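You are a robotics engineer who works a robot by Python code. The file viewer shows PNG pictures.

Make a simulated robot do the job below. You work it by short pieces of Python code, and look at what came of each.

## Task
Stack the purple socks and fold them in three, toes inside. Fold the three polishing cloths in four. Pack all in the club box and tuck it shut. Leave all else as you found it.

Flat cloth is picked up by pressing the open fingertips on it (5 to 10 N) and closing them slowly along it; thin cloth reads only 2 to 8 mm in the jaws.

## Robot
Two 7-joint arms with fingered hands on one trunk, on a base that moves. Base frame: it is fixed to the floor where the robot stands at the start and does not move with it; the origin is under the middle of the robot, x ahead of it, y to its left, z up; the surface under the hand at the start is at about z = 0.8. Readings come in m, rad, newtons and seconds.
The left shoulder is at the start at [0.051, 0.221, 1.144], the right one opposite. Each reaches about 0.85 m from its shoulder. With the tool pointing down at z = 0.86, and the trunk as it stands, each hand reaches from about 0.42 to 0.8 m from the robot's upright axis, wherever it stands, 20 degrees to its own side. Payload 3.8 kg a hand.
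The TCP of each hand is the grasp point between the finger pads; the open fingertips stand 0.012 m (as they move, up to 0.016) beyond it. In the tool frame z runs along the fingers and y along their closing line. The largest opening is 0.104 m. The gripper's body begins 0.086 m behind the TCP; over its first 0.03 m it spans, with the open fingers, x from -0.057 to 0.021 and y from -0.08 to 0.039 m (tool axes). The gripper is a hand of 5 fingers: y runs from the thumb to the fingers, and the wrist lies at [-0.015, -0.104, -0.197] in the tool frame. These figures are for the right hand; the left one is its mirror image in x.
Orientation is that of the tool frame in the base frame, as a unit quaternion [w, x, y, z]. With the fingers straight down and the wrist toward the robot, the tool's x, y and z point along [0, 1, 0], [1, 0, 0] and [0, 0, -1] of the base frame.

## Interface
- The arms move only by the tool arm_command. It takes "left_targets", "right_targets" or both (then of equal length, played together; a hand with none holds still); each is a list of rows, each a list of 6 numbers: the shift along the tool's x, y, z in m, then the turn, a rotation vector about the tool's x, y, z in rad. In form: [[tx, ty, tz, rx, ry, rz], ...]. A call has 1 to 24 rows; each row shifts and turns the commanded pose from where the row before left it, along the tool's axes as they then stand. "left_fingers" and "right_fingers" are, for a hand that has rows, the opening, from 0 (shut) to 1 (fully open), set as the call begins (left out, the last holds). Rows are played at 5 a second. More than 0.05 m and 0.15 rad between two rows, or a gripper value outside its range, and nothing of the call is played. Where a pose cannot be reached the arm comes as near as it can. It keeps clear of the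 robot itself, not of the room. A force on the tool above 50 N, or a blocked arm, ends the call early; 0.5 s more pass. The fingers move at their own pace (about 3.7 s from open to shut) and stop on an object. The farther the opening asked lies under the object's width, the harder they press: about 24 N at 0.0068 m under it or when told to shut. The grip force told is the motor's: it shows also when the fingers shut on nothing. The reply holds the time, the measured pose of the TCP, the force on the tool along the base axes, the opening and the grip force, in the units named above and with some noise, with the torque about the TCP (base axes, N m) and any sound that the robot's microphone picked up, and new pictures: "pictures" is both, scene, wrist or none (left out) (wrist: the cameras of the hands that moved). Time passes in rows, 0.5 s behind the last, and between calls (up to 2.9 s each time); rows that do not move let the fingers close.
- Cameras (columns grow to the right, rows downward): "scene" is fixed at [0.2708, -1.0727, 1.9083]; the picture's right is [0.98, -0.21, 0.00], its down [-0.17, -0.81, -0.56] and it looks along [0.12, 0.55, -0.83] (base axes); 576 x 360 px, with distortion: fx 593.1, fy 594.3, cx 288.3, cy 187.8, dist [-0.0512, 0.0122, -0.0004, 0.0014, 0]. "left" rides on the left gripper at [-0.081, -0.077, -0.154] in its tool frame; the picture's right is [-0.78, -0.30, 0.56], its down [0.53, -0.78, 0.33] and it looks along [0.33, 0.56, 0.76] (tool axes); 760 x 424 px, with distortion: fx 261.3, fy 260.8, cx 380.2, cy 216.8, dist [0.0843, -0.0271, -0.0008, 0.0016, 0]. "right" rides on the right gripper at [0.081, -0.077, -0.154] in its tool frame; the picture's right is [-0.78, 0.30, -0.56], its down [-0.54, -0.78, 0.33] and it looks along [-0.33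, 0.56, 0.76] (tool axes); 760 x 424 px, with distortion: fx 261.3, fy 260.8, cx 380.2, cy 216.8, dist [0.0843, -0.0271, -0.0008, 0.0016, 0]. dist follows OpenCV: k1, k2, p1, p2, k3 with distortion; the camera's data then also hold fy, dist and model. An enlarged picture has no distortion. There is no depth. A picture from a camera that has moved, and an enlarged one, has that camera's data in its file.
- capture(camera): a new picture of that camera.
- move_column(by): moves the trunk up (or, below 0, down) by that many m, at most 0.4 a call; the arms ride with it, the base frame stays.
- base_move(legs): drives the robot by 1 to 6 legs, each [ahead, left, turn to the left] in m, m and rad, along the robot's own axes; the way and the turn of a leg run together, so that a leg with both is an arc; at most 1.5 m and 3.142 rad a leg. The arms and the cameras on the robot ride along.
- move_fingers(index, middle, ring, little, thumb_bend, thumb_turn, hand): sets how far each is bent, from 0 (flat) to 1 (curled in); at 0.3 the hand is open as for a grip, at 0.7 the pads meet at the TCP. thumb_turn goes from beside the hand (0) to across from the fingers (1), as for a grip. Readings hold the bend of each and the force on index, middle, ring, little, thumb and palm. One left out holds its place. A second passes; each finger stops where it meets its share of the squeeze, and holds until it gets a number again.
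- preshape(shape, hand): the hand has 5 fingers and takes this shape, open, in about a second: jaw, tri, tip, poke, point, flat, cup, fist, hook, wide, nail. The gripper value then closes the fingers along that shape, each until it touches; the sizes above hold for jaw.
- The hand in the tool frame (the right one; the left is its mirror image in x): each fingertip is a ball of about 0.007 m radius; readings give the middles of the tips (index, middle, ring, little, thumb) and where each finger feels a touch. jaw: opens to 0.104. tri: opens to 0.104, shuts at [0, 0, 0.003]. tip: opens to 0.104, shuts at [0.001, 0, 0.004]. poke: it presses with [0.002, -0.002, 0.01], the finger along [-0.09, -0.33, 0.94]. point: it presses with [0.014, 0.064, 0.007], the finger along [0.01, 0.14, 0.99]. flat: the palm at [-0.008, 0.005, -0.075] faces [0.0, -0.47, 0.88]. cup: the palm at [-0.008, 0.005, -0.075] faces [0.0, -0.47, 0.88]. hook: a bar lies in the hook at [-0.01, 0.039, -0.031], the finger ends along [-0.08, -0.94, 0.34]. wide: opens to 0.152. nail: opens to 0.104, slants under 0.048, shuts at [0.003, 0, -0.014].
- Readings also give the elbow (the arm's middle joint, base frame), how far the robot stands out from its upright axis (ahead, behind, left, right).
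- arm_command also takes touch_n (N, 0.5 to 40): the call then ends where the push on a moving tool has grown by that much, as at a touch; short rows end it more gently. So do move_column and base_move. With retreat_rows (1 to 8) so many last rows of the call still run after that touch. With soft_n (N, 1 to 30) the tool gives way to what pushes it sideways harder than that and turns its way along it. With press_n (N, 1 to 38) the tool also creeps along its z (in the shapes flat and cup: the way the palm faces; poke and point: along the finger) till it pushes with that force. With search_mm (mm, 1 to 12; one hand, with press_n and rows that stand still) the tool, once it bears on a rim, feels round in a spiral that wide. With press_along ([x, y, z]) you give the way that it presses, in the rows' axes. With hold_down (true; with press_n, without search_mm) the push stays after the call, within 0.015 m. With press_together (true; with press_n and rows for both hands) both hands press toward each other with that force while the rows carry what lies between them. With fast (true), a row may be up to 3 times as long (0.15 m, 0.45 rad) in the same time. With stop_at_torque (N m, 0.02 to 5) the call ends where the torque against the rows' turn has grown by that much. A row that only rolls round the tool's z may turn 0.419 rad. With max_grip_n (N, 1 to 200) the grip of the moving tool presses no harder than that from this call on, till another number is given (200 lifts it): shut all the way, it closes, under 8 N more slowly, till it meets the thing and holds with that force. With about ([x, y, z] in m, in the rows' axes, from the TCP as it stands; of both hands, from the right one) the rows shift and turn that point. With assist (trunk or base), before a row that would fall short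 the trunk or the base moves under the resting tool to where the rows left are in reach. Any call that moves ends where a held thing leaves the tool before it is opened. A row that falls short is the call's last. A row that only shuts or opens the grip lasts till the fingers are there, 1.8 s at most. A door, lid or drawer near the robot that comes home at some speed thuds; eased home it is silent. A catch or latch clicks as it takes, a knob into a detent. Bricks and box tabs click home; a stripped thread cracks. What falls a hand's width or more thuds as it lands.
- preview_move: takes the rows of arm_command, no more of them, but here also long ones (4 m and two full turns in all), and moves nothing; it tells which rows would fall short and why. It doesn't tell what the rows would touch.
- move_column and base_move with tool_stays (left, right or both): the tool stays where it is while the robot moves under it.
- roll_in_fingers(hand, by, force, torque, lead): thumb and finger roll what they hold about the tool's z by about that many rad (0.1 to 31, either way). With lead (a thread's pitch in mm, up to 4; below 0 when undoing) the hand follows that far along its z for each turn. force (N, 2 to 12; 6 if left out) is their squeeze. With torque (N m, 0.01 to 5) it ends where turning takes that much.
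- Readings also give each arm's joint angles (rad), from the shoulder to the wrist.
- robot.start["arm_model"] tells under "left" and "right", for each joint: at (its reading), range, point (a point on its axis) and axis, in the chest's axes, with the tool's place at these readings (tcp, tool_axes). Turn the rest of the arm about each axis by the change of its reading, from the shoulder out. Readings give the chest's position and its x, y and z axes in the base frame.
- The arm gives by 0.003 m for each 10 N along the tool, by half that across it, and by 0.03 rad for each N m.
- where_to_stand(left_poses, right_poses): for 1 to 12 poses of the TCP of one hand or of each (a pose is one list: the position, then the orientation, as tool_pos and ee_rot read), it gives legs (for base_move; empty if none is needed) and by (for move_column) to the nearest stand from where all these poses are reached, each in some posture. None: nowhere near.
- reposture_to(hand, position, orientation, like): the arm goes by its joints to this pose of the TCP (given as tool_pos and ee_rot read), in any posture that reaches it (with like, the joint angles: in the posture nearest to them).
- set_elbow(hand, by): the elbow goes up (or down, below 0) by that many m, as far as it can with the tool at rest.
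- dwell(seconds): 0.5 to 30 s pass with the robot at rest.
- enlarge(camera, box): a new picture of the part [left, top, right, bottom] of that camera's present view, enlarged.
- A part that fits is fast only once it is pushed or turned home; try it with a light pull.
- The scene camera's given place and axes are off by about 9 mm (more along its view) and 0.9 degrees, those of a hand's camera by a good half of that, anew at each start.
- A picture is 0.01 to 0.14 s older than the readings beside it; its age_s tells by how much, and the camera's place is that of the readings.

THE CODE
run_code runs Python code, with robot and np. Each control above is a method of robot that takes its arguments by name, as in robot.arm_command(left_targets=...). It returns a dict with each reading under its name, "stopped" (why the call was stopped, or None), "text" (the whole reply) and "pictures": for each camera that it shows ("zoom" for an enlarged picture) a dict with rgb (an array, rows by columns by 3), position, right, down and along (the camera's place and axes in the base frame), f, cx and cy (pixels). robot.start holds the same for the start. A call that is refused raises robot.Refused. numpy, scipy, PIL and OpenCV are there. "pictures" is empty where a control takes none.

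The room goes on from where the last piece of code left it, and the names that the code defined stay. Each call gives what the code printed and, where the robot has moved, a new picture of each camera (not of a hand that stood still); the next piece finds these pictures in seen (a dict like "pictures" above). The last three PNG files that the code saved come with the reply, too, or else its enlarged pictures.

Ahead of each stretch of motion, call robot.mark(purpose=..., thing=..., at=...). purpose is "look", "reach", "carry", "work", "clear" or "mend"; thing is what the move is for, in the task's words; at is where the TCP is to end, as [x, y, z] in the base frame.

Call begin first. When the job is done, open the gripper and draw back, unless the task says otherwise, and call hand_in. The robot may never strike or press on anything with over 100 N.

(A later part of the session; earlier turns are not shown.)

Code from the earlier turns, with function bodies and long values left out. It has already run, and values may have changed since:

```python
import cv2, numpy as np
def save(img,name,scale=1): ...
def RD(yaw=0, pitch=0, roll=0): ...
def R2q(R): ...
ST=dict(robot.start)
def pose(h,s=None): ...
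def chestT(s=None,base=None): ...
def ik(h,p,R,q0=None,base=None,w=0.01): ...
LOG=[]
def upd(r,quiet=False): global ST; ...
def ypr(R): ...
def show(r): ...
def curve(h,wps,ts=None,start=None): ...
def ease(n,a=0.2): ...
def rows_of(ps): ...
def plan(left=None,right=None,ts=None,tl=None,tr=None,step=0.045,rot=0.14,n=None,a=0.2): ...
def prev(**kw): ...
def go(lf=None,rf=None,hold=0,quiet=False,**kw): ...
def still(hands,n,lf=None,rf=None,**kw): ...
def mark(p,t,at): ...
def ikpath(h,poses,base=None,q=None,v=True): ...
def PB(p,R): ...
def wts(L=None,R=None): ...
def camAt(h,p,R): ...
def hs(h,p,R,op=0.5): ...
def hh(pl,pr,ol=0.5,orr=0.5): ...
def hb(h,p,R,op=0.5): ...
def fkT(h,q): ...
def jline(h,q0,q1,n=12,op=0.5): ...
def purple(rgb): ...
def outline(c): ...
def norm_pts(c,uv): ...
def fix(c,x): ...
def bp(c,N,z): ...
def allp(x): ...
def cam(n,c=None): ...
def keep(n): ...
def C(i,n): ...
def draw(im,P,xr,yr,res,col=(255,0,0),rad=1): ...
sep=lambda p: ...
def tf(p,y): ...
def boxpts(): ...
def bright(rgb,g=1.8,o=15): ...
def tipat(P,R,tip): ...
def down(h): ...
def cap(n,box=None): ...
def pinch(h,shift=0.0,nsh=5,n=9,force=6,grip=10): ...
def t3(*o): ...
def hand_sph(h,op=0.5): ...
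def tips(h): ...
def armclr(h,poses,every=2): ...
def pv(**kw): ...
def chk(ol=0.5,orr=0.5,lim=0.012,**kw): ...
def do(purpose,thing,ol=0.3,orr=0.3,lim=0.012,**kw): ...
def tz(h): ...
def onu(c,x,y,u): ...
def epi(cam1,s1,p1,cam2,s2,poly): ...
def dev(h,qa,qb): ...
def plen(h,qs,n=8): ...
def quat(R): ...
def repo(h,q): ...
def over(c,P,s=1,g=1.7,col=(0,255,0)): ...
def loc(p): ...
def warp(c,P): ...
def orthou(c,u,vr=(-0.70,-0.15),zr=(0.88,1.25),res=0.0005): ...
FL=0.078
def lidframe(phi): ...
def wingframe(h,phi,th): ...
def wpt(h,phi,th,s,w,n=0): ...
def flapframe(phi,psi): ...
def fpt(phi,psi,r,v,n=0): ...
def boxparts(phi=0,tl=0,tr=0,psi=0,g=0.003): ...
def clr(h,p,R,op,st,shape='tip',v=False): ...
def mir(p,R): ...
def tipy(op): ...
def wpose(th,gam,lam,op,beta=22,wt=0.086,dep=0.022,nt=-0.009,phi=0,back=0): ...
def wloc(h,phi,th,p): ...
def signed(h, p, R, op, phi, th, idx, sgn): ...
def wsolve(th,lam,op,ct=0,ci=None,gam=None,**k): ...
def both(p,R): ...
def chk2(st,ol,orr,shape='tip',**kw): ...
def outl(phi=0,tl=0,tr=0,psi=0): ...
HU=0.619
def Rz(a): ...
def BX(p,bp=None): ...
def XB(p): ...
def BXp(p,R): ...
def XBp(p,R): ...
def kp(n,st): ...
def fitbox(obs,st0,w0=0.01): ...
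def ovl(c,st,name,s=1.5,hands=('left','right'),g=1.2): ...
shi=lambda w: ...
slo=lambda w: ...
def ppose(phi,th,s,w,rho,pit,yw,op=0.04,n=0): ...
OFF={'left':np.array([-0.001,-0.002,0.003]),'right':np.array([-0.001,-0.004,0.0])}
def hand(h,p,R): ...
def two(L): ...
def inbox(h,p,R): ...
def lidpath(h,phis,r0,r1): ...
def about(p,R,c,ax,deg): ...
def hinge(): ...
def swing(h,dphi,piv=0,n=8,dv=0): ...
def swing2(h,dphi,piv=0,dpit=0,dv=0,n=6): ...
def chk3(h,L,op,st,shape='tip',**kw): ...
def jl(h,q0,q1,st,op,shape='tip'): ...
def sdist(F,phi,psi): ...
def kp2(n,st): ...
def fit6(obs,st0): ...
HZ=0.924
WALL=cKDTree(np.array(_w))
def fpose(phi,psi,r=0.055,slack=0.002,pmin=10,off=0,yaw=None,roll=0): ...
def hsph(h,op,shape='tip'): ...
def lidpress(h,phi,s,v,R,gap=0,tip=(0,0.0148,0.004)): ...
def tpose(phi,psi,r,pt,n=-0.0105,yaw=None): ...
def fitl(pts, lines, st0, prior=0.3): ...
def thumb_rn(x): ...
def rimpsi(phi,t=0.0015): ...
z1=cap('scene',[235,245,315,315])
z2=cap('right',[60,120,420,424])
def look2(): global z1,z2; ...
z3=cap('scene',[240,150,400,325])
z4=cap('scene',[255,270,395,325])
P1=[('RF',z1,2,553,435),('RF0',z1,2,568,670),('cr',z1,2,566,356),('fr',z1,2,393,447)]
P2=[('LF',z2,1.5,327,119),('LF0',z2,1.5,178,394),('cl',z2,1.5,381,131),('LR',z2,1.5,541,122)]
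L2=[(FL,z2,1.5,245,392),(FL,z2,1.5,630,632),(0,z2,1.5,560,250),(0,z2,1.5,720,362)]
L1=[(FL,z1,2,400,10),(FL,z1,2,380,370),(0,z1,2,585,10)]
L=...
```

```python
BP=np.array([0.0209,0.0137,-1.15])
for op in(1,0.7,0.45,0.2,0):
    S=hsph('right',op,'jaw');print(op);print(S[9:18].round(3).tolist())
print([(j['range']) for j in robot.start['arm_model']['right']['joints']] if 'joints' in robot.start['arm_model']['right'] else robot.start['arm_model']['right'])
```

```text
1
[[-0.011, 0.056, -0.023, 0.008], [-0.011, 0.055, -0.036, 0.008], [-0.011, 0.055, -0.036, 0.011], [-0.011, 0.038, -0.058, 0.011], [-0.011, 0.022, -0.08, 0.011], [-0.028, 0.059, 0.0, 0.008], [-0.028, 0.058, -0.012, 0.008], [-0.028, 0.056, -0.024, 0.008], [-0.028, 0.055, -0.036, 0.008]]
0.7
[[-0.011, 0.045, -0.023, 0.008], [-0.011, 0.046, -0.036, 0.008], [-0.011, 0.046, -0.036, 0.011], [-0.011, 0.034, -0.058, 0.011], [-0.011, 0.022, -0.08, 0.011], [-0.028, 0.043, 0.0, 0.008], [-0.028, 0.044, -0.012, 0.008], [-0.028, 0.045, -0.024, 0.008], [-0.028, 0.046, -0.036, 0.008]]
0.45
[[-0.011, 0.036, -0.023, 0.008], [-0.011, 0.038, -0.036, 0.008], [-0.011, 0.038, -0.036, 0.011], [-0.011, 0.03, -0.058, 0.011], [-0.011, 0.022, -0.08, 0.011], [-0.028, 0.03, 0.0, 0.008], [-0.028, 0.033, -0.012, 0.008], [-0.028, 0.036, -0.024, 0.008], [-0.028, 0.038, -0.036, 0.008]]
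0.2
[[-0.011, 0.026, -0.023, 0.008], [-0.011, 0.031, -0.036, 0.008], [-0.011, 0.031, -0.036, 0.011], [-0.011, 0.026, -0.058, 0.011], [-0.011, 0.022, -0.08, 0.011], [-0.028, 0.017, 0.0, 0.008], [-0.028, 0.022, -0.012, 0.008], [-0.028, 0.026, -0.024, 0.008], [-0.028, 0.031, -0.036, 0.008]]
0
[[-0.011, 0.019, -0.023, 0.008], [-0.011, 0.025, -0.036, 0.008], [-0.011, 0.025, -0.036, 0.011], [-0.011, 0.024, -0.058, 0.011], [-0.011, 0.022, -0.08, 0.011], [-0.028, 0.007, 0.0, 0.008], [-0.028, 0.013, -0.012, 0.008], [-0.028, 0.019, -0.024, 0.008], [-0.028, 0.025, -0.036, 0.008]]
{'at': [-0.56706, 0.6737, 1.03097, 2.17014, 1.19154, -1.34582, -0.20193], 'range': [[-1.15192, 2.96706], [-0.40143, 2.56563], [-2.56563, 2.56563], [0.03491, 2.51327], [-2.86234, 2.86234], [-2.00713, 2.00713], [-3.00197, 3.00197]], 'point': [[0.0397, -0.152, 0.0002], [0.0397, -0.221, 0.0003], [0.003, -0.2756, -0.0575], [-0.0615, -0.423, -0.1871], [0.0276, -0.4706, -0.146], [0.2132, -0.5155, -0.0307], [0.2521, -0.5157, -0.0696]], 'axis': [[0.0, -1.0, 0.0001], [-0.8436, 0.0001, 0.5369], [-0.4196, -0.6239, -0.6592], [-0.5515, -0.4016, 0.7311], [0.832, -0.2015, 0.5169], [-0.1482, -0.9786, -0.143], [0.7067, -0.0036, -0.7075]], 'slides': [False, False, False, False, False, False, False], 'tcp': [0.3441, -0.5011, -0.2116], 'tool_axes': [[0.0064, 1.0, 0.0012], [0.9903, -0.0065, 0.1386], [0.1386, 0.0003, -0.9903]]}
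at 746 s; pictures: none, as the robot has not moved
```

```python
FT=np.array([-0.011,0.059,0.004])
def fpose(u,z,pt,v=-0.395,yaw=0):
    R=RD(yaw,pt,0);return np.array([u,v,z])-R@FT,R
print(ST['right_joint angles'],ST['left_joint angles'])
path=[(0.46,0.99,35),(0.42,1.02,25),(0.38,1.03,15),(0.345,1.02,8),(0.345,0.98,8),(0.37,0.97,8),(0.40,0.95,10),(0.43,0.94,15),(0.44,0.90,18)]
_=ikpath('right',[hand('right',*fpose(*a)) for a in path])
for yaw,pt,ro in((-68,10,0),(-80,10,0),(-90,10,0),(-80,10,-15),(-80,10,15),(-60,10,15),(-60,10,-15)):
    R=RD(yaw,pt,ro);p=BX(np.array([0.631,-0.392,0.893]))+OFF['left']
    _=ikpath('left',[(p,R)]);pp,RR=inbox('left',p,R);print('   ',clr('left',pp,RR,0,(55,90,90,40),'tip'))
```

```text
[1.066, 0.621, -1.546, 2.176, -0.4, -1.4, 1.525] [1.295, 0.302, -0.883, 0.904, 1.522, -1.159, -0.864]
right [ 0.4301 -0.3721  0.9594] [-1.2 35.   0. ] err 0.0000 0.000 [ 1.07  0.32 -1.46  2.11 -0.27 -1.78  1.42] elb [ 0.25 -0.71  1.01] wr [ 0.23 -0.38  1.06]
right [ 0.3856 -0.3712  0.9987] [-1.2 25.  -0. ] err 0.0000 0.000 [ 1.08  0.24 -1.31  2.23 -0.06 -1.99  1.3 ] elb [ 0.26 -0.69  1.01] wr [ 0.21 -0.38  1.13]
right [ 0.3427 -0.3703  1.0186] [-1.2 15.   0. ] err 0.0000 0.000 [ 1.61  0.27 -1.49  2.27  0.67 -1.99  1.78] elb [ 0.3  -0.69  1.15] wr [ 0.19 -0.38  1.18]
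right [ 0.3068 -0.3696  1.0157] [-1.2  8.  -0. ] err 0.0000 0.000 [ 1.66  0.24 -1.47  2.3   0.88 -1.99  1.88] elb [ 0.3  -0.68  1.17] wr [ 0.18 -0.38  1.2 ]
right [ 0.3068 -0.3696  0.9757] [-1.2  8.  -0. ] err 0.0000 0.000 [ 1.62  0.25 -1.58  2.3   0.78 -1.94  1.92] elb [ 0.3  -0.69  1.15] wr [ 0.18 -0.38  1.16]
right [ 0.3318 -0.3701  0.9657] [-1.2  8.  -0. ] err 0.0000 0.000 [ 1.62  0.29 -1.61  2.25  0.74 -1.86  1.87] elb [ 0.3  -0.7   1.15] wr [ 0.2  -0.38  1.15]
right [ 0.3619 -0.3707  0.9437] [-1.2 10.   0. ] err 0.0000 0.000 [ 1.6   0.31 -1.68  2.18  0.65 -1.77  1.85] elb [ 0.3  -0.7   1.14] wr [ 0.22 -0.38  1.12]
right [ 0.3927 -0.3713  0.9286] [-1.2 15.   0. ] err 0.0000 0.000 [ 1.6   0.31 -1.75  2.12  0.52 -1.71  1.86] elb [ 0.3  -0.7   1.14] wr [ 0.24 -0.38  1.09]
right [ 0.4034 -0.3715  0.8856] [-1.2 18.   0. ] err 0.0000 0.000 [ 1.55  0.29 -1.86  2.06  0.38 -1.66  1.92] elb [ 0.3  -0.7   1.12] wr [ 0.24 -0.38  1.04]
left [ 0.6515 -0.3825  0.896 ] [-68.  10.   0.] err 0.0000 0.000 [ 1.35  0.13 -0.87  0.52  1.55 -1.11 -1.09] elb [ 0.29 -0.19  1.09] wr [ 0.61 -0.25  1.07]
    {'lid': (-0.008, 41), 'wl': (0.019, 47), 'wr': (0.132, 4), 'flap': (0.023, 47), 'wall': (-0.006, 39)}
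left [ 0.6515 -0.3825  0.896 ] [-80.  10.   0.] err 0.0088 0.048 [ 1.46 -0.   -0.82  0.19  1.6  -1.23 -1.43] elb [ 0.3  -0.22  1.12] wr [ 0.62 -0.25  1.07]
    {'lid': (-0.004, 41), 'wl': (0.015, 47), 'wr': (0.132, 4), 'flap': (0.04, 47), 'wall': (-0.002, 39)}
left [ 0.6515 -0.3825  0.896 ] [-90.  10.   0.] err 0.0194 0.106 [ 1.46  0.   -0.82  0.19  1.62 -1.31 -1.56] elb [ 0.3  -0.22  1.13] wr [ 0.62 -0.24  1.08]
    {'lid': (-0.002, 4), 'wl': (0.024, 47), 'wr': (0.133, 4), 'flap': (0.057, 47), 'wall': (-0.0, 2)}
left [ 0.6515 -0.3825  0.896 ] [-80.  10. -15.] err 0.0313 0.173 [ 1.46  0.01 -0.81  0.19  1.64 -1.32 -1.31] elb [ 0.3  -0.22  1.12] wr [ 0.62 -0.24  1.07]
    {'lid': (0.003, 41), 'wl': (0.048, 42), 'wr': (0.135, 4), 'flap': (0.084, 47), 'wall': (0.001, 37)}
left [ 0.6515 -0.3825  0.896 ] [-80.  10.  15.] err 0.0000 0.000 [ 1.25  0.24 -0.89  0.81  1.51 -1.03 -1.24] elb [ 0.28 -0.15  1.06] wr [ 0.59 -0.25  1.07]
    {'lid': (-0.027, 47), 'wl': (-0.004, 47), 'wr': (0.129, 4), 'flap': (0.01, 47), 'wall': (-0.009, 39)}
left [ 0.6515 -0.3825  0.896 ] [-60.  10.  15.] err 0.0000 0.000 [ 1.18  0.35 -0.97  1.12  1.15 -0.85 -0.6 ] elb [ 0.26 -0.12  1.05] wr [ 0.55 -0.28  1.07]
    {'lid': (-0.018, 41), 'wl': (0.019, 45), 'wr': (0.127, 4), 'flap': (-0.002, 47), 'wall': (-0.007, 38)}
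left [ 0.6515 -0.3825  0.896 ] [-60.  10. -15.] err 0.0084 0.046 [ 1.44  0.02 -0.8   0.19  1.62 -1.18 -1.07] elb [ 0.3  -0.22  1.12] wr [ 0.62 -0.23  1.06]
    {'lid': (-0.006, 41), 'wl': (0.039, 47), 'wr': (0.139, 4), 'flap': (0.054, 47), 'wall': (-0.002, 39)}
at 746 s; pictures: none, as the robot has not moved
```

```python
p,R=inbox('right',*pose('right'));print(p+R@FT,ypr(R))
pathA=[(0.455,0.978,38,-0.412,5),(0.40,0.975,30,-0.402,2),(0.35,0.945,22,-0.397,0),(0.335,0.90,17),(0.345,0.875,16)]
pathB=[(0.368,0.880,16),(0.385,0.915,16),(0.405,0.938,16),(0.435,0.938,18),(0.439,0.895,20)]
LA=[hand('right',*fpose(*a)) for a in pathA];LB=[hand('right',*fpose(*a)) for a in pathB]
_=ikpath('right',LA+LB)
pv(right=LA+LB,step=0.03)
for st in((88.5,90,90,35),(80,90,90,35)): chk3('right',LA,1.0,st,'jaw',step=0.03)
```

```text
[ 0.4837 -0.4275  0.9661] [10.3 41.4 -0.2]
right [ 0.4256 -0.3933  0.9448] [ 3.8 38.   0. ] err 0.0000 0.000 [ 1.05  0.47 -1.52  2.2  -0.34 -1.64  1.46] elb [ 0.23 -0.75  1.01] wr [ 0.22 -0.42  1.04]
right [ 0.3671 -0.3797  0.949 ] [ 0.8 30.   0. ] err 0.0000 0.000 [ 1.01  0.34 -1.49  2.28 -0.26 -1.9   1.4 ] elb [ 0.24 -0.71  0.99] wr [ 0.18 -0.4   1.07]
right [ 0.3145 -0.3717  0.9266] [-1.2 22.  -0. ] err 0.0000 0.000 [ 0.72  0.23 -1.39  2.3  -0.42 -1.99  1.22] elb [ 0.18 -0.68  0.93] wr [ 0.14 -0.38  1.07]
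right [ 0.2982 -0.3694  0.8866] [-1.2 17.  -0. ] err 0.0000 0.000 [ 0.65  0.25 -1.41  2.26 -0.4  -1.95  1.27] elb [ 0.16 -0.69  0.92] wr [ 0.14 -0.38  1.04]
right [ 0.3079 -0.3696  0.8626] [-1.2 16.  -0. ] err 0.0000 0.000 [ 0.63  0.28 -1.4   2.21 -0.38 -1.87  1.31] elb [ 0.16 -0.69  0.92] wr [ 0.15 -0.38  1.02]
right [ 0.3309 -0.3701  0.8676] [-1.2 16.  -0. ] err 0.0000 0.000 [ 0.66  0.28 -1.35  2.18 -0.33 -1.84  1.28] elb [ 0.17 -0.7   0.93] wr [ 0.18 -0.38  1.03]
right [ 0.3479 -0.3704  0.9026] [-1.2 16.  -0. ] err 0.0000 0.000 [ 0.71  0.24 -1.28  2.2  -0.27 -1.88  1.21] elb [ 0.18 -0.69  0.94] wr [ 0.19 -0.38  1.06]
right [ 0.3679 -0.3708  0.9256] [-1.2 16.  -0. ] err 0.0000 0.000 [ 0.76  0.22 -1.21  2.18 -0.21 -1.89  1.16] elb [ 0.19 -0.68  0.94] wr [ 0.21 -0.38  1.09]
right [ 0.3984 -0.3714  0.9236] [-1.2 18.   0. ] err 0.0000 0.000 [ 0.78  0.23 -1.19  2.12 -0.2  -1.81  1.16] elb [ 0.2  -0.68  0.95] wr [ 0.24 -0.38  1.08]
right [ 0.4029 -0.3715  0.8786] [-1.2 20.   0. ] err 0.0000 0.000 [ 0.73  0.28 -1.26  2.05 -0.29 -1.69  1.24] elb [ 0.19 -0.7   0.94] wr [ 0.24 -0.38  1.03]
19 rows: every row is in reach
right 11 rows
   lid [0.028, 0.031, 0.037, 0.04, 0.039, 0.045, 0.057, 0.07, 0.08, 0.09, 0.089, 0.087]
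   wl [0.115, 0.113, 0.108, 0.103, 0.099, 0.101, 0.106, 0.114, 0.12, 0.127, 0.126, 0.125]
   wr [0.097, 0.101, 0.111, 0.12, 0.126, 0.134, 0.142, 0.15, 0.154, 0.157, 0.155, 0.154]
   flap [-0.006, -0.001, -0.003, 0.016, 0.039, 0.045, 0.051, 0.048, 0.036, 0.021, 0.013, 0.011]
   wall [0.021, 0.026, 0.04, 0.051, 0.046, 0.05, 0.057, 0.067, 0.075, 0.08, 0.074, 0.07]
right 11 rows
   lid [0.007, 0.009, 0.014, 0.013, 0.013, 0.028, 0.049, 0.07, 0.088, 0.101, 0.1, 0.099]
   wl [0.111, 0.108, 0.101, 0.094, 0.091, 0.094, 0.103, 0.114, 0.125, 0.131, 0.128, 0.126]
   wr [0.083, 0.088, 0.1, 0.108, 0.116, 0.125, 0.136, 0.147, 0.156, 0.162, 0.159, 0.157]
   flap [-0.013, -0.008, -0.001, 0.009, 0.012, 0.02, 0.022, 0.016, 0.011, 0.023, 0.022, 0.02]
   wall [0.021, 0.026, 0.04, 0.051, 0.046, 0.05, 0.057, 0.067, 0.075, 0.08, 0.074, 0.07]
at 748 s; pictures: scene
```

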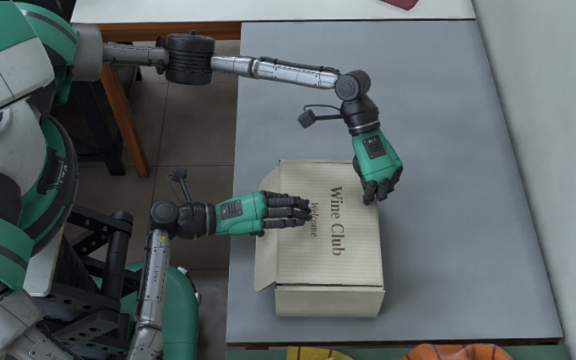

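```python
mark('mend','club box',pose('left')[0])
r=still(['left'],4,lf=0,press_n=10.5,press_along=down('left'),hold_down=True,max_grip_n=16)
print(ST['left_fingertips'],ST['left_touch'])
mark('mend','tuck flap of the club box',LA[2][0])
r=go(right=LA[:3],step=0.03)
look2()
```

```text
t 749.5 stopped: None
  left [ 0.6268 -0.3764  0.9389] [-68.1  10.3  -0. ] F [ 3.1 -0.6 10.5] w 0.0 g 5.5 ff [15.2, 0.1, 0.0, 0.0, 0.0, 0.0]
  right [ 0.4551 -0.4136  0.931 ] [ 9.1 41.8 -0.2] F [-2.   0.3  0.9] w 0.0948 g 0.0 ff [0.0, 0.0, 0.1, 0.0, 2.2, 0.1]
  > left joints allow a turn about the tool's z of: [0.349, -2.443]
[[-0.0031, -0.0021, 0.0022], [0.008, -0.0026, -0.0607], [0.0251, -0.0037, -0.0676], [0.037, -0.0053, -0.0723], [0.0064, -0.0016, 0.0004]] [[-0.0028, -0.0015, 0.0055], None, None, None, None]
t 751.4 stopped: None
  left [ 0.627  -0.3773  0.9378] [-68.1  10.3  -0. ] F [ 2.9 -3.3 10.4] w 0.0 g 2.7 ff [17.4, 0.0, 0.0, 0.1, 0.1, 0.1]
  right [ 0.316  -0.3726  0.9256] [-1.3 22.3  0.4] F [-0.5  0.4 -0.4] w 0.1038 g 0.0 ff [0.0, 0.0, 0.0, 0.1, 0.0, 0.0]
  > right joints allow a turn about the tool's z of: [0.524, -5.061]
at 751 s; pictures: scene, right, z1.png, z2.png
```

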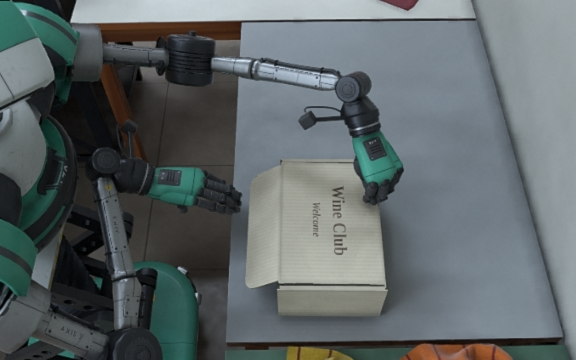

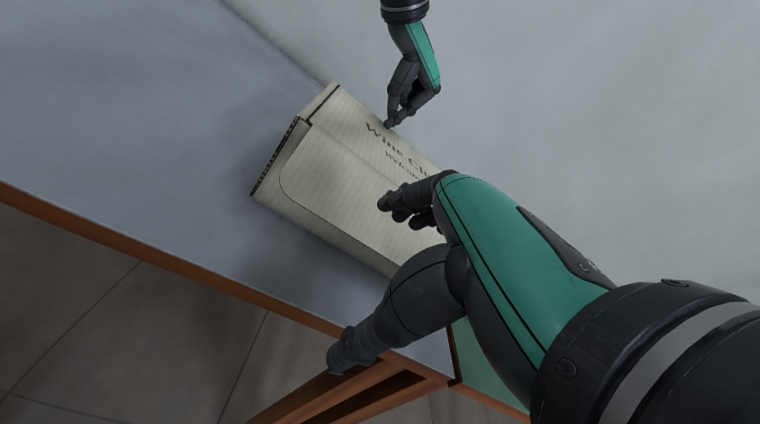

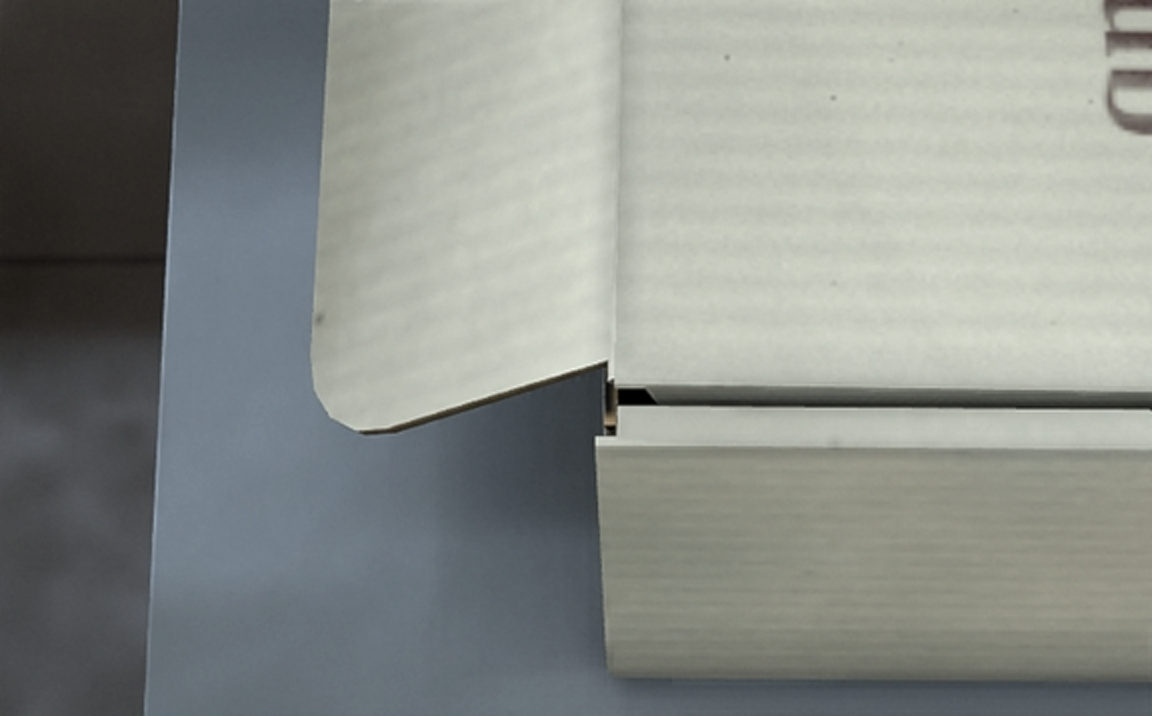

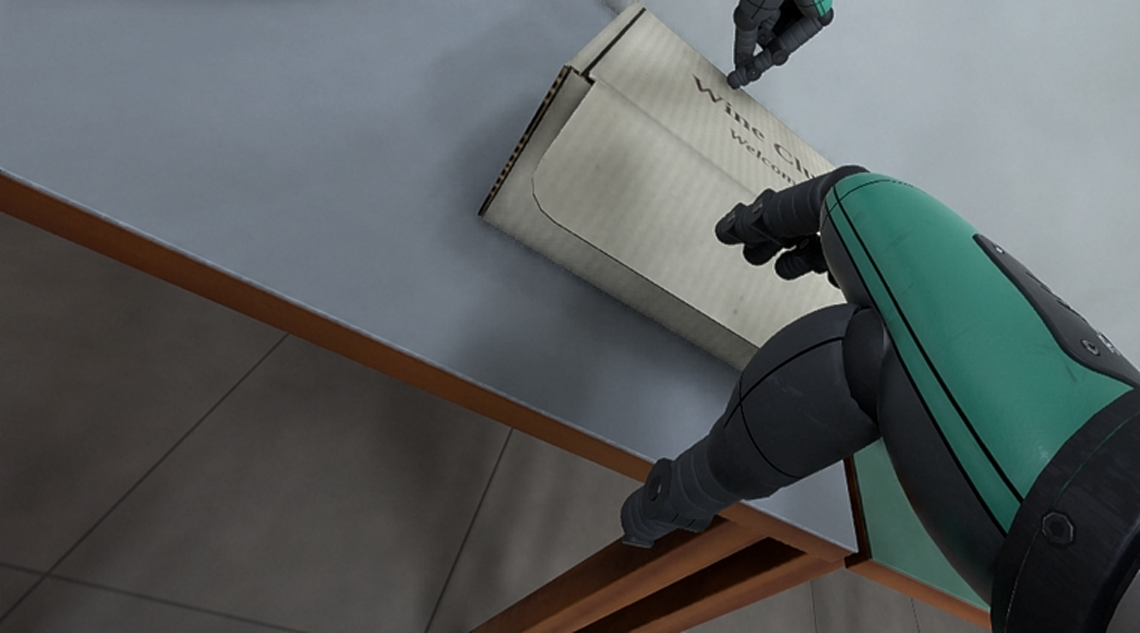

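```python
P1=[('RF',z1,2,596,437),('RF0',z1,2,609,673),('cr',z1,2,607,362),('fr',z1,2,330,420)]
P2=[('LF',z2,1.5,567,66),('LF0',z2,1.5,477,215),('cl',z2,1.5,594,80),('LR',z2,1.5,637,1)]
L2=[(FL,z2,1.5,570,232),(FL,z2,1.5,745,339),(0,z2,1.5,700,163)]
L1=[(FL,z1,2,330,10),(FL,z1,2,313,330),(0,z1,2,624,10)]
for P,L in((P1,L1),(P2,L2),(P1+P2,L1+L2)):
    x=fitl(P,L,[88,33]);print(' tip edge at v=-0.395',BX(fpt(x[3],x[4],FL,-0.395),x[:3]).round(4),'hinge',BX(np.array([HU,-0.39,HZ]),x[:3]).round(4))
X1=x
print(tips('left')-OFF['left'],tips('right'))
z3=cap('scene',[180,150,400,325]);ovl(z3,(x[3],90,90,x[4]),'z3.png',2.5)
```

```text
BP [0.0267 0.0132 0.0404] phi,psi [90.  33.2] res [('RF', 1.8), ('RF0', 1.8), ('cr', 2.7), ('fr', 1.5)] [ 0.6 -0.4  0.7]
 tip edge at v=-0.395 [ 0.3905 -0.3819  0.8813] hinge [ 0.6457 -0.3768  0.924 ]
BP [ 0.0345  0.016  -1.1922] phi,psi [90.8 49.2] res [('LF', 3.0), ('LF0', 3.0), ('cl', 1.3), ('LR', 3.4)] [-0.4  0.1 -0.9]
 tip edge at v=-0.395 [ 0.414  -0.376   0.8615] hinge [ 0.6542 -0.376   0.924 ]
BP [ 0.0293  0.0137 -1.1786] phi,psi [90.6 32.4] res [('RF', 1.9), ('RF0', 4.1), ('cr', 2.5), ('fr', 4.0), ('LF', 5.4), ('LF0', 2.9), ('cl', 3.0), ('LR', 5.2)] [-1.4 -0.8 -0.9 -1.4 -0.9  0.7]
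 tip edge at v=-0.395 [ 0.3935 -0.378   0.8793] hinge [ 0.649  -0.3783  0.924 ]
[[ 0.6212 -0.3703  0.9326]
 [ 0.6352 -0.3759  0.9367]] [[ 0.3714 -0.3677  0.9454]
 [ 0.2618 -0.3713  0.9008]]
at 751 s; pictures: z3.png
```

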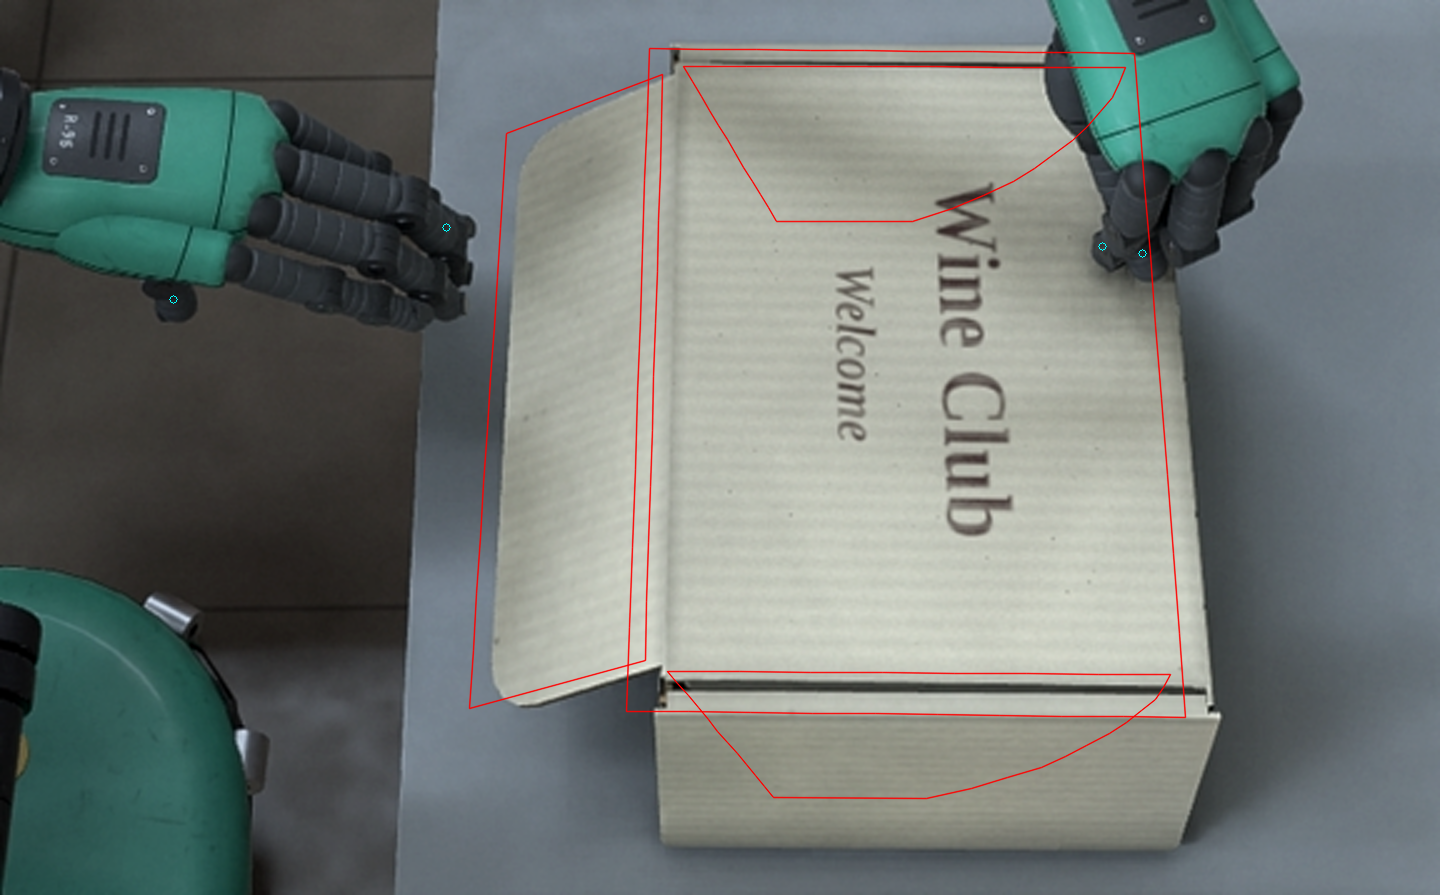

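```python
BP=np.array([0.0293,0.0137,-1.1])
def epose(phi,psi,pt,d=0.015,v=-0.395,du=0):
    e=fpt(phi,psi,FL,v);a=np.radians(pt-10)
    c=e+d*np.array([np.sin(a),0,-np.cos(a)])-0.009*np.array([np.cos(a),0,np.sin(a)])
    return fpose(c[0]+du,c[2],pt,v)
E1=[epose(90,33,28,du=-0.012),epose(90,35,28),epose(86,50,28),epose(79,62,28),epose(72,72,27)]
E2=[epose(65,82,26),epose(59,92,25),epose(56,103,24),epose(56.5,112,23),epose(59,117,22)]
E3=[epose(65,117,21),epose(71,117,20)]
pre=fpose(0.343,0.895,26)
for (p,R) in E1+E2+E3:
    S=hsph('right',1.0,'jaw');A=S[:,:3]@R.T+p
    print((p+R@FT).round(4),'wall',round(float((WALL.query(A)[0]-S[:,3]).min()),4),'thumb',BX(p+R@np.array([0,-0.06,0.002])).round(3))
LE1=[hand('right',*a) for a in [pre]+E1]
_=ikpath('right',LE1+[hand('right',*a) for a in E2+E3])
pv(right=LE1+[hand('right',*a) for a in E2+E3],step=0.03)
```

```text
[ 0.3477 -0.395   0.8645] wall 0.0693 thumb [ 0.272 -0.365  0.81 ]
[ 0.3612 -0.395   0.8622] wall 0.0558 thumb [ 0.285 -0.365  0.808]
[ 0.3714 -0.395   0.8641] wall 0.0456 thumb [ 0.295 -0.365  0.81 ]
[ 0.3795 -0.395   0.8826] wall 0.0375 thumb [ 0.304 -0.366  0.828]
[ 0.3882 -0.395   0.9026] wall 0.0288 thumb [ 0.311 -0.366  0.85 ]
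[ 0.3998 -0.395   0.922 ] wall 0.0172 thumb [ 0.322 -0.366  0.872]
[ 0.4135 -0.395   0.9368] wall 0.0116 thumb [ 0.335 -0.366  0.888]
[ 0.4284 -0.395   0.9407] wall 0.012 thumb [ 0.349 -0.366  0.894]
[ 0.4396 -0.395   0.9358] wall 0.0128 thumb [ 0.359 -0.367  0.891]
[ 0.445  -0.395   0.9275] wall 0.013 thumb [ 0.364 -0.367  0.885]
[ 0.4436 -0.395   0.9099] wall 0.0041 thumb [ 0.362 -0.367  0.869]
[ 0.4439 -0.395   0.8923] wall -0.0033 thumb [ 0.362 -0.367  0.853]
right [ 0.3173 -0.3698  0.8727] [-1.1 26.  -0. ] err 0.0000 0.000 [ 0.76  0.3  -1.57  2.2  -0.48 -1.89  1.43] elb [ 0.19 -0.7   0.94] wr [ 0.14 -0.38  1.  ]
right [ 0.3228 -0.3699  0.8403] [-1.1 28.   0. ] err 0.0000 0.000 [ 0.74  0.32 -1.62  2.12 -0.54 -1.82  1.51] elb [ 0.18 -0.71  0.94] wr [ 0.14 -0.38  0.97]
right [ 0.3363 -0.3702  0.838 ] [-1.1 28.   0. ] err 0.0000 0.000 [ 0.75  0.33 -1.6   2.1  -0.52 -1.78  1.51] elb [ 0.18 -0.71  0.94] wr [ 0.15 -0.38  0.96]
right [ 0.3465 -0.3704  0.8399] [-1.1 28.   0. ] err 0.0000 0.000 [ 0.76  0.33 -1.58  2.08 -0.5  -1.76  1.5 ] elb [ 0.19 -0.71  0.94] wr [ 0.16 -0.38  0.97]
right [ 0.3546 -0.3706  0.8584] [-1.1 28.   0. ] err 0.0000 0.000 [ 0.79  0.33 -1.55  2.11 -0.46 -1.78  1.47] elb [ 0.19 -0.71  0.95] wr [ 0.17 -0.38  0.98]
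right [ 0.3629 -0.3707  0.8794] [-1.1 27.  -0. ] err 0.0000 0.000 [ 0.82  0.32 -1.49  2.14 -0.4  -1.8   1.42] elb [ 0.2  -0.71  0.95] wr [ 0.18 -0.38  1.01]
right [ 0.3741 -0.3709  0.8997] [-1.1 26.  -0. ] err 0.0000 0.000 [ 0.84  0.31 -1.44  2.15 -0.34 -1.81  1.37] elb [ 0.21 -0.7   0.96] wr [ 0.19 -0.38  1.03]
right [ 0.3874 -0.3712  0.9155] [-1.1 25.   0. ] err 0.0000 0.000 [ 0.87  0.3  -1.38  2.15 -0.28 -1.81  1.33] elb [ 0.21 -0.7   0.97] wr [ 0.21 -0.38  1.05]
right [ 0.402  -0.3715  0.9204] [-1.1 24.   0. ] err 0.0000 0.000 [ 0.89  0.29 -1.34  2.12 -0.23 -1.79  1.31] elb [ 0.22 -0.7   0.97] wr [ 0.23 -0.38  1.06]
right [ 0.4128 -0.3717  0.9164] [-1.1 23.   0. ] err 0.0000 0.000 [ 0.89  0.29 -1.31  2.09 -0.2  -1.76  1.3 ] elb [ 0.22 -0.7   0.97] wr [ 0.24 -0.38  1.06]
right [ 0.4179 -0.3718  0.9091] [-1.1 22.   0. ] err 0.0000 0.000 [ 0.89  0.3  -1.31  2.06 -0.18 -1.73  1.3 ] elb [ 0.22 -0.7   0.97] wr [ 0.25 -0.38  1.05]
right [ 0.4161 -0.3717  0.8925] [-1.1 21.   0. ] err 0.0000 0.000 [ 0.87  0.3  -1.32  2.04 -0.18 -1.71  1.32] elb [ 0.21 -0.7   0.97] wr [ 0.25 -0.38  1.04]
right [ 0.4162 -0.3717  0.8759] [-1.1 20.   0. ] err 0.0000 0.000 [ 0.85  0.31 -1.33  2.02 -0.19 -1.68  1.34] elb [ 0.21 -0.7   0.96] wr [ 0.25 -0.38  1.03]
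13 rows: every row is in reach
at 751 s; pictures: scene
```

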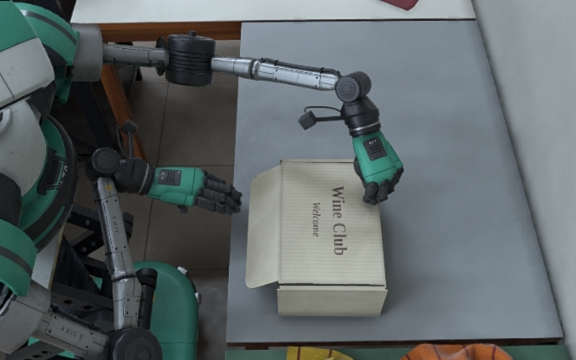

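```python
mark('reach','tuck flap of the club box',LE1[2][0])
r=go(right=LE1[:3],step=0.022)
print(ST['right_touch'])
if not r['stopped']:
    mark('work','tuck flap of the club box',LE1[-1][0])
    r=go(right=LE1[3:],step=0.006)
    print(ST['right_touch'],ST['right_fingertips'],ST['left_touch'])
def look3():
    global z1,z2
    z1=cap('scene',[225,170,325,320]);save(cv2.resize(bright(z1['rgb'],1.2,3),None,fx=2.5,fy=2.5,interpolation=cv2.INTER_CUBIC),'z1.png')
    z2=cap('right',[150,60,520,330]);save(cv2.resize(bright(z2['rgb'],1.2,3),None,fx=1.5,fy=1.5,interpolation=cv2.INTER_CUBIC),'z2.png')
look3()
```

```text
t 753.3 stopped: None
  left [ 0.6266 -0.3764  0.9374] [-68.1  10.3  -0. ] F [ 0.2 -1.9  9.8] w 0.0 g 15.9 ff [0.1, 0.0, 0.0, 0.0, 0.1, 0.1]
  right [ 0.3343 -0.37    0.8373] [-0.9 28.  -0.3] F [-3.   0.6 -1.3] w 0.103 g 0.0 ff [0.0, 2.3, 0.0, 0.1, 0.1, 0.0]
  > right joints allow a turn about the tool's z of: [1.047, -5.411]
[None, [-0.0111, 0.0712, -0.0102], None, None, None]
t 756.6 stopped: None
  left [ 0.6284 -0.3751  0.9457] [-68.1  10.1   0.1] F [ 6.3 -0.3 10.6] w 0.0 g 3.4 ff [18.7, 0.0, 0.0, 0.1, 0.0, 0.0]
  right [ 0.3636 -0.37    0.8791] [-1.2 27.3  0.2] F [-5.4  0.3 -2.4] w 0.1036 g 0.1 ff [0.0, 5.1, 0.1, 0.0, 0.0, 0.1]
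  > right joints allow a turn about the tool's z of: [0.873, -5.236]
[None, [-0.0111, 0.0741, -0.0119], None, None, None] [[0.0062, 0.0587, 0.0027], [-0.0116, 0.0599, 0.0029], [-0.0271, 0.0603, 0.0003], [-0.0436, 0.057, -0.0188], [0.0, -0.0596, 0.0024]] [[-0.0059, -0.0055, 0.0024], None, None, None, None]
at 757 s; pictures: scene, right, left, z1.png, z2.png
```

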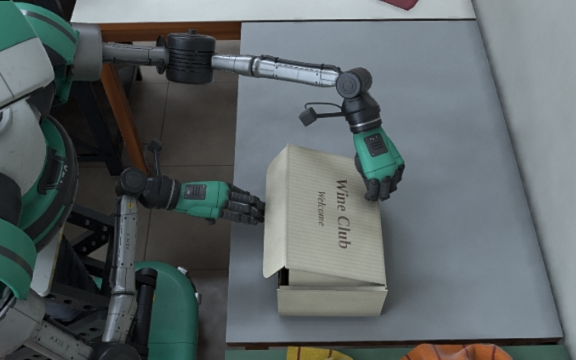

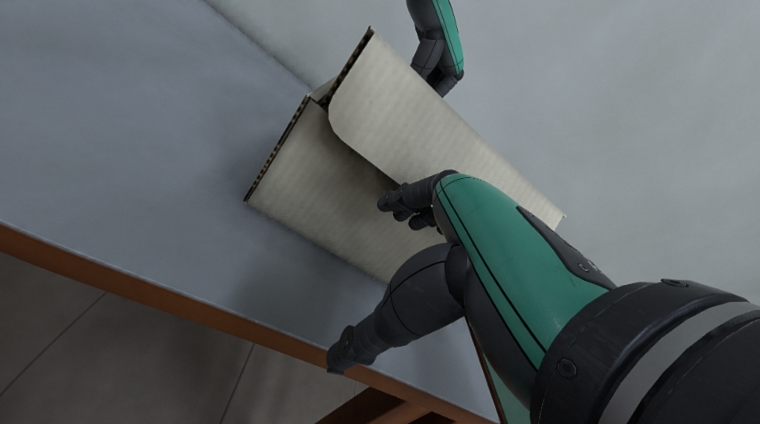

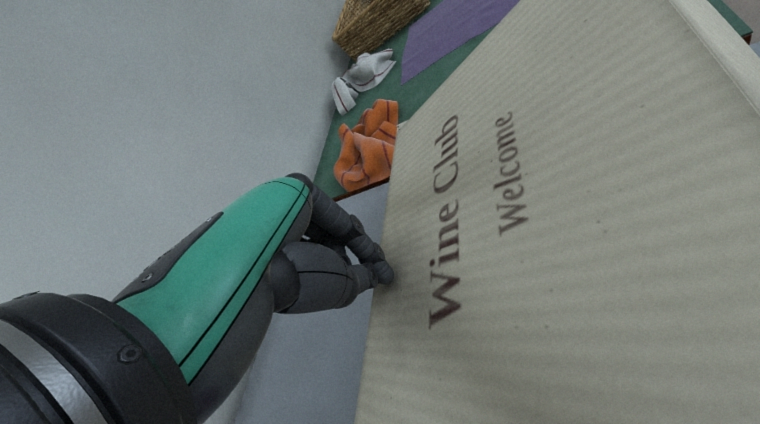

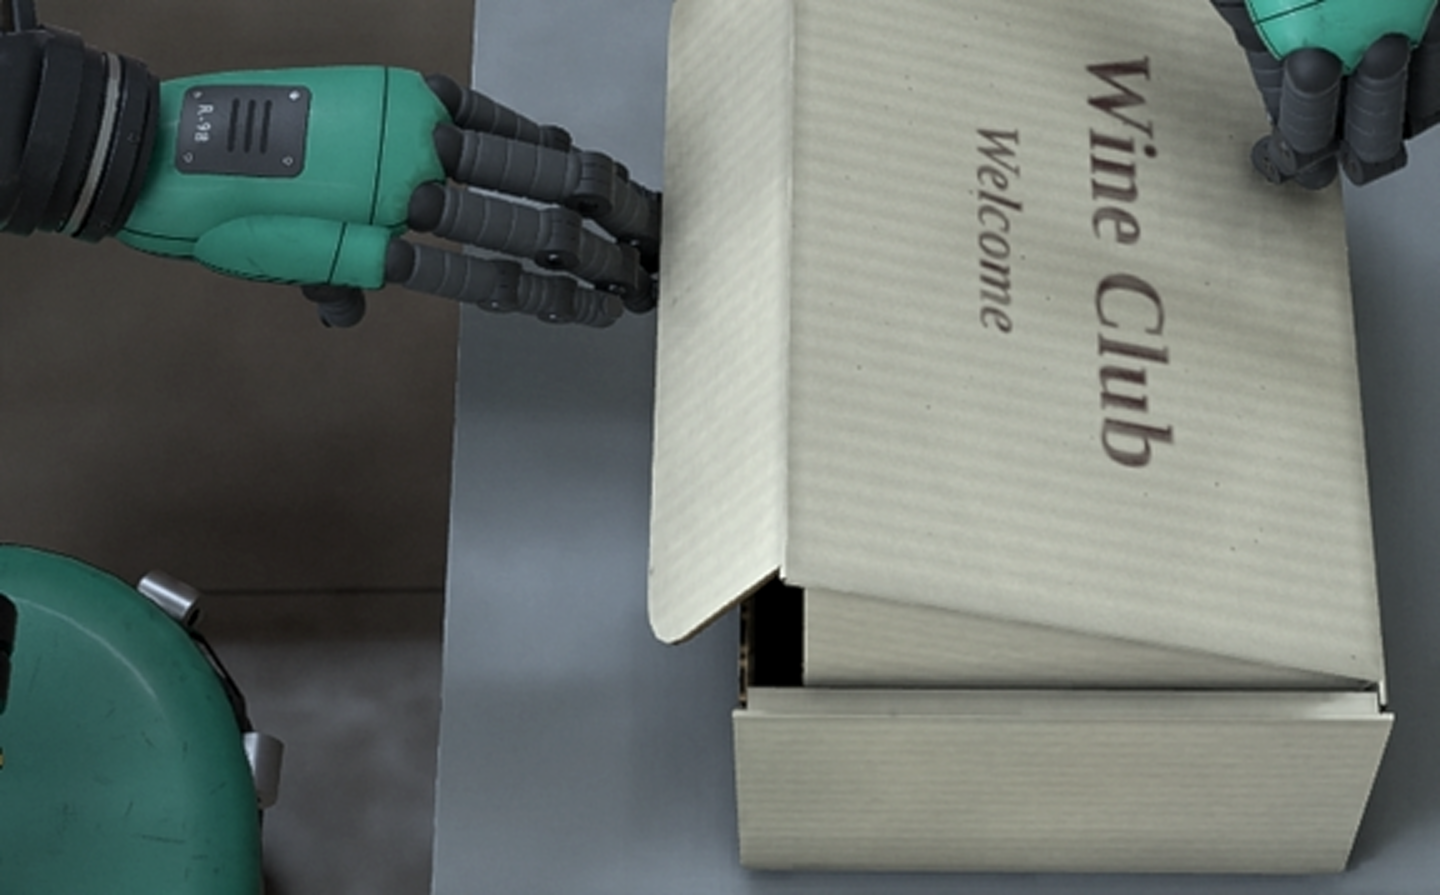

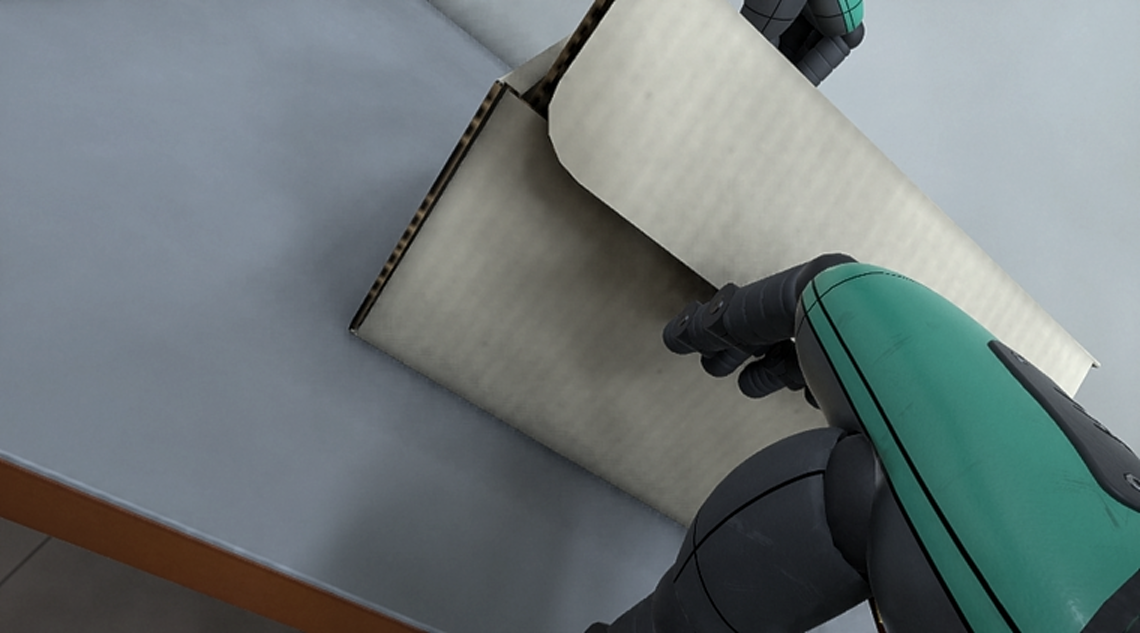

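```python
P1=[('RF',z1,2.5,733,711),('RF0',z1,2.5,741,864),('cr',z1,2.5,779,568),('fr',z1,2.5,655,632),('RR',z1,2.5,1390,716),('RR0',z1,2.5,1345,870)]
P2=[('LF',z2,1.5,500,81),('LF0',z2,1.5,350,331)]
L2=[(FL,z2,1.5,582,185),(FL,z2,1.5,715,288),(0,z2,1.5,750,20),(0,z2,1.5,1080,350)]
L1=[(FL,z1,2.5,668,60),(FL,z1,2.5,649,590),(0,z1,2.5,793,10)]
for P,L in((P1,L1),(P1+P2,L1+L2)):
    x=fitl(P,L,[72,75]);print(' tip edge at v=-0.395',BX(fpt(x[3],x[4],FL,-0.395),x[:3]).round(4))
p,R=pose('right');print('touch',p+R@np.array(ST['right_touch'][1])-OFF['right'])
_=fit6(P1+P2,[x[3],90,90,x[4]])
pl,Rl=pose('left')
for ph,dz in((72,0),(64,0.005),(56,0.011)):
    print(ph,clr('left',*inbox('left',pl+[0,0,dz],Rl),0,(ph,90,90,100),'tip'))
```

```text
BP [ 0.0313  0.0121 -0.9457] phi,psi [71.7 74.1] res [('RF', 1.0), ('RF0', 1.4), ('cr', 2.6), ('fr', 0.9), ('RR', 2.1), ('RR0', 3.2)] [-0.1  0.5 -0.8]
 tip edge at v=-0.395 [ 0.4266 -0.3808  0.9191]
BP [ 0.0308  0.0127 -0.9607] phi,psi [70.6 75.2] res [('RF', 0.6), ('RF0', 1.6), ('cr', 3.0), ('fr', 1.3), ('RR', 2.7), ('RR0', 4.0), ('LF', 6.3), ('LF0', 2.6)] [-0.6  0.1 -1.4 -1.  -1.6  4.3  1.2]
 tip edge at v=-0.395 [ 0.4273 -0.3802  0.9226]
touch [ 0.4248 -0.3784  0.9236]
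dx,dy,yaw,roll,pitch,dz [ 0.0291  0.0129 -1.2828  0.1731 -0.2094  0.0013] phi,psi [72.1 73.9] res [('RF', 1.3), ('RF0', 2.8), ('cr', 1.6), ('fr', 0.2), ('RR', 2.1), ('RR0', 3.3), ('LF', 4.2), ('LF0', 3.4)]
{'LF0': array([ 0.459, -0.264,  0.802]), 'LR0': array([ 0.653, -0.268,  0.803]), 'RF0': array([ 0.452, -0.553,  0.801]), 'RR0': array([ 0.646, -0.557,  0.802]), 'cl': array([ 0.473, -0.279,  0.984]), 'cr': array([ 0.467, -0.539,  0.983]), 'fl': array([ 0.433, -0.286,  0.924]), 'fr': array([ 0.427, -0.53 ,  0.924])}
72 {'lid': (-0.003, 37), 'wl': (0.062, 41), 'wr': (0.146, 4), 'flap': (0.084, 47), 'wall': (0.015, 0)}
64 {'lid': (-0.002, 37), 'wl': (0.06, 41), 'wr': (0.146, 4), 'flap': (0.063, 47), 'wall': (0.019, 0)}
56 {'lid': (-0.001, 37), 'wl': (0.05, 47), 'wr': (0.145, 4), 'flap': (0.042, 47), 'wall': (0.024, 0)}
at 757 s; pictures: none, as the robot has not moved
```

```python
BP=np.array([0.031,0.0125,-0.95])
CT=np.array([-0.011,0.076,-0.011])
def epose(phi,psi,pt,v=-0.393):
    R=RD(0,pt,0);return fpt(phi,psi,FL,v)-R@CT,R
E2=[epose(64,83,26),epose(58,92,25),epose(55.5,103,24),epose(56,113,22),epose(58.5,120,21)]
print(hand('right',*epose(71.5,74.5,27.3))[0],pose('right')[0])
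LE2=[hand('right',*a) for a in E2]
mark('work','tuck flap of the club box',LE2[-1][0])
r=still(['left'],2,press_n=8.5,press_along=down('left'),hold_down=True)
r=go(right=LE2,step=0.007)
print(ST['right_touch'],ST['left_touch'])
look3()
```

```text
[ 0.3634 -0.3704  0.875 ] [ 0.3636 -0.37    0.8791]
t 757.5 stopped: None
  left [ 0.6285 -0.3748  0.9461] [-68.1  10.    0.1] F [ 6.6 -0.1  8.3] w 0.0 g 2.4 ff [15.0, 0.0, 0.1, 0.0, 0.0, 0.0]
  right [ 0.3645 -0.3698  0.8796] [-1.2 27.3  0.2] F [-3.9 -0.2 -1.6] w 0.104 g 0.1 ff [0.1, 3.6, 0.1, 0.0, 0.1, 0.0]
  > left joints allow a turn about the tool's z of: [0.349, -2.443]
t 761.2 stopped: None
  left [ 0.6276 -0.3751  0.9514] [-68.1   9.9   0. ] F [3.3 0.4 7.7] w 0.0 g 2.4 ff [10.4, 0.0, 0.0, 0.0, 0.0, 0.0]
  right [ 0.4184 -0.3721  0.9078] [-1.4 20.8  0.2] F [-3.   0.4 -1.1] w 0.104 g 0.1 ff [0.1, 2.9, 0.0, 0.0, 0.0, 0.0]
  > right joints allow a turn about the tool's z of: [0.698, -4.538]
[None, [-0.0109, 0.0731, -0.0111], None, None, None] [[-0.0092, -0.0045, 0.0052], None, None, None, None]
at 761 s; pictures: scene, right, left, z1.png, z2.png
```

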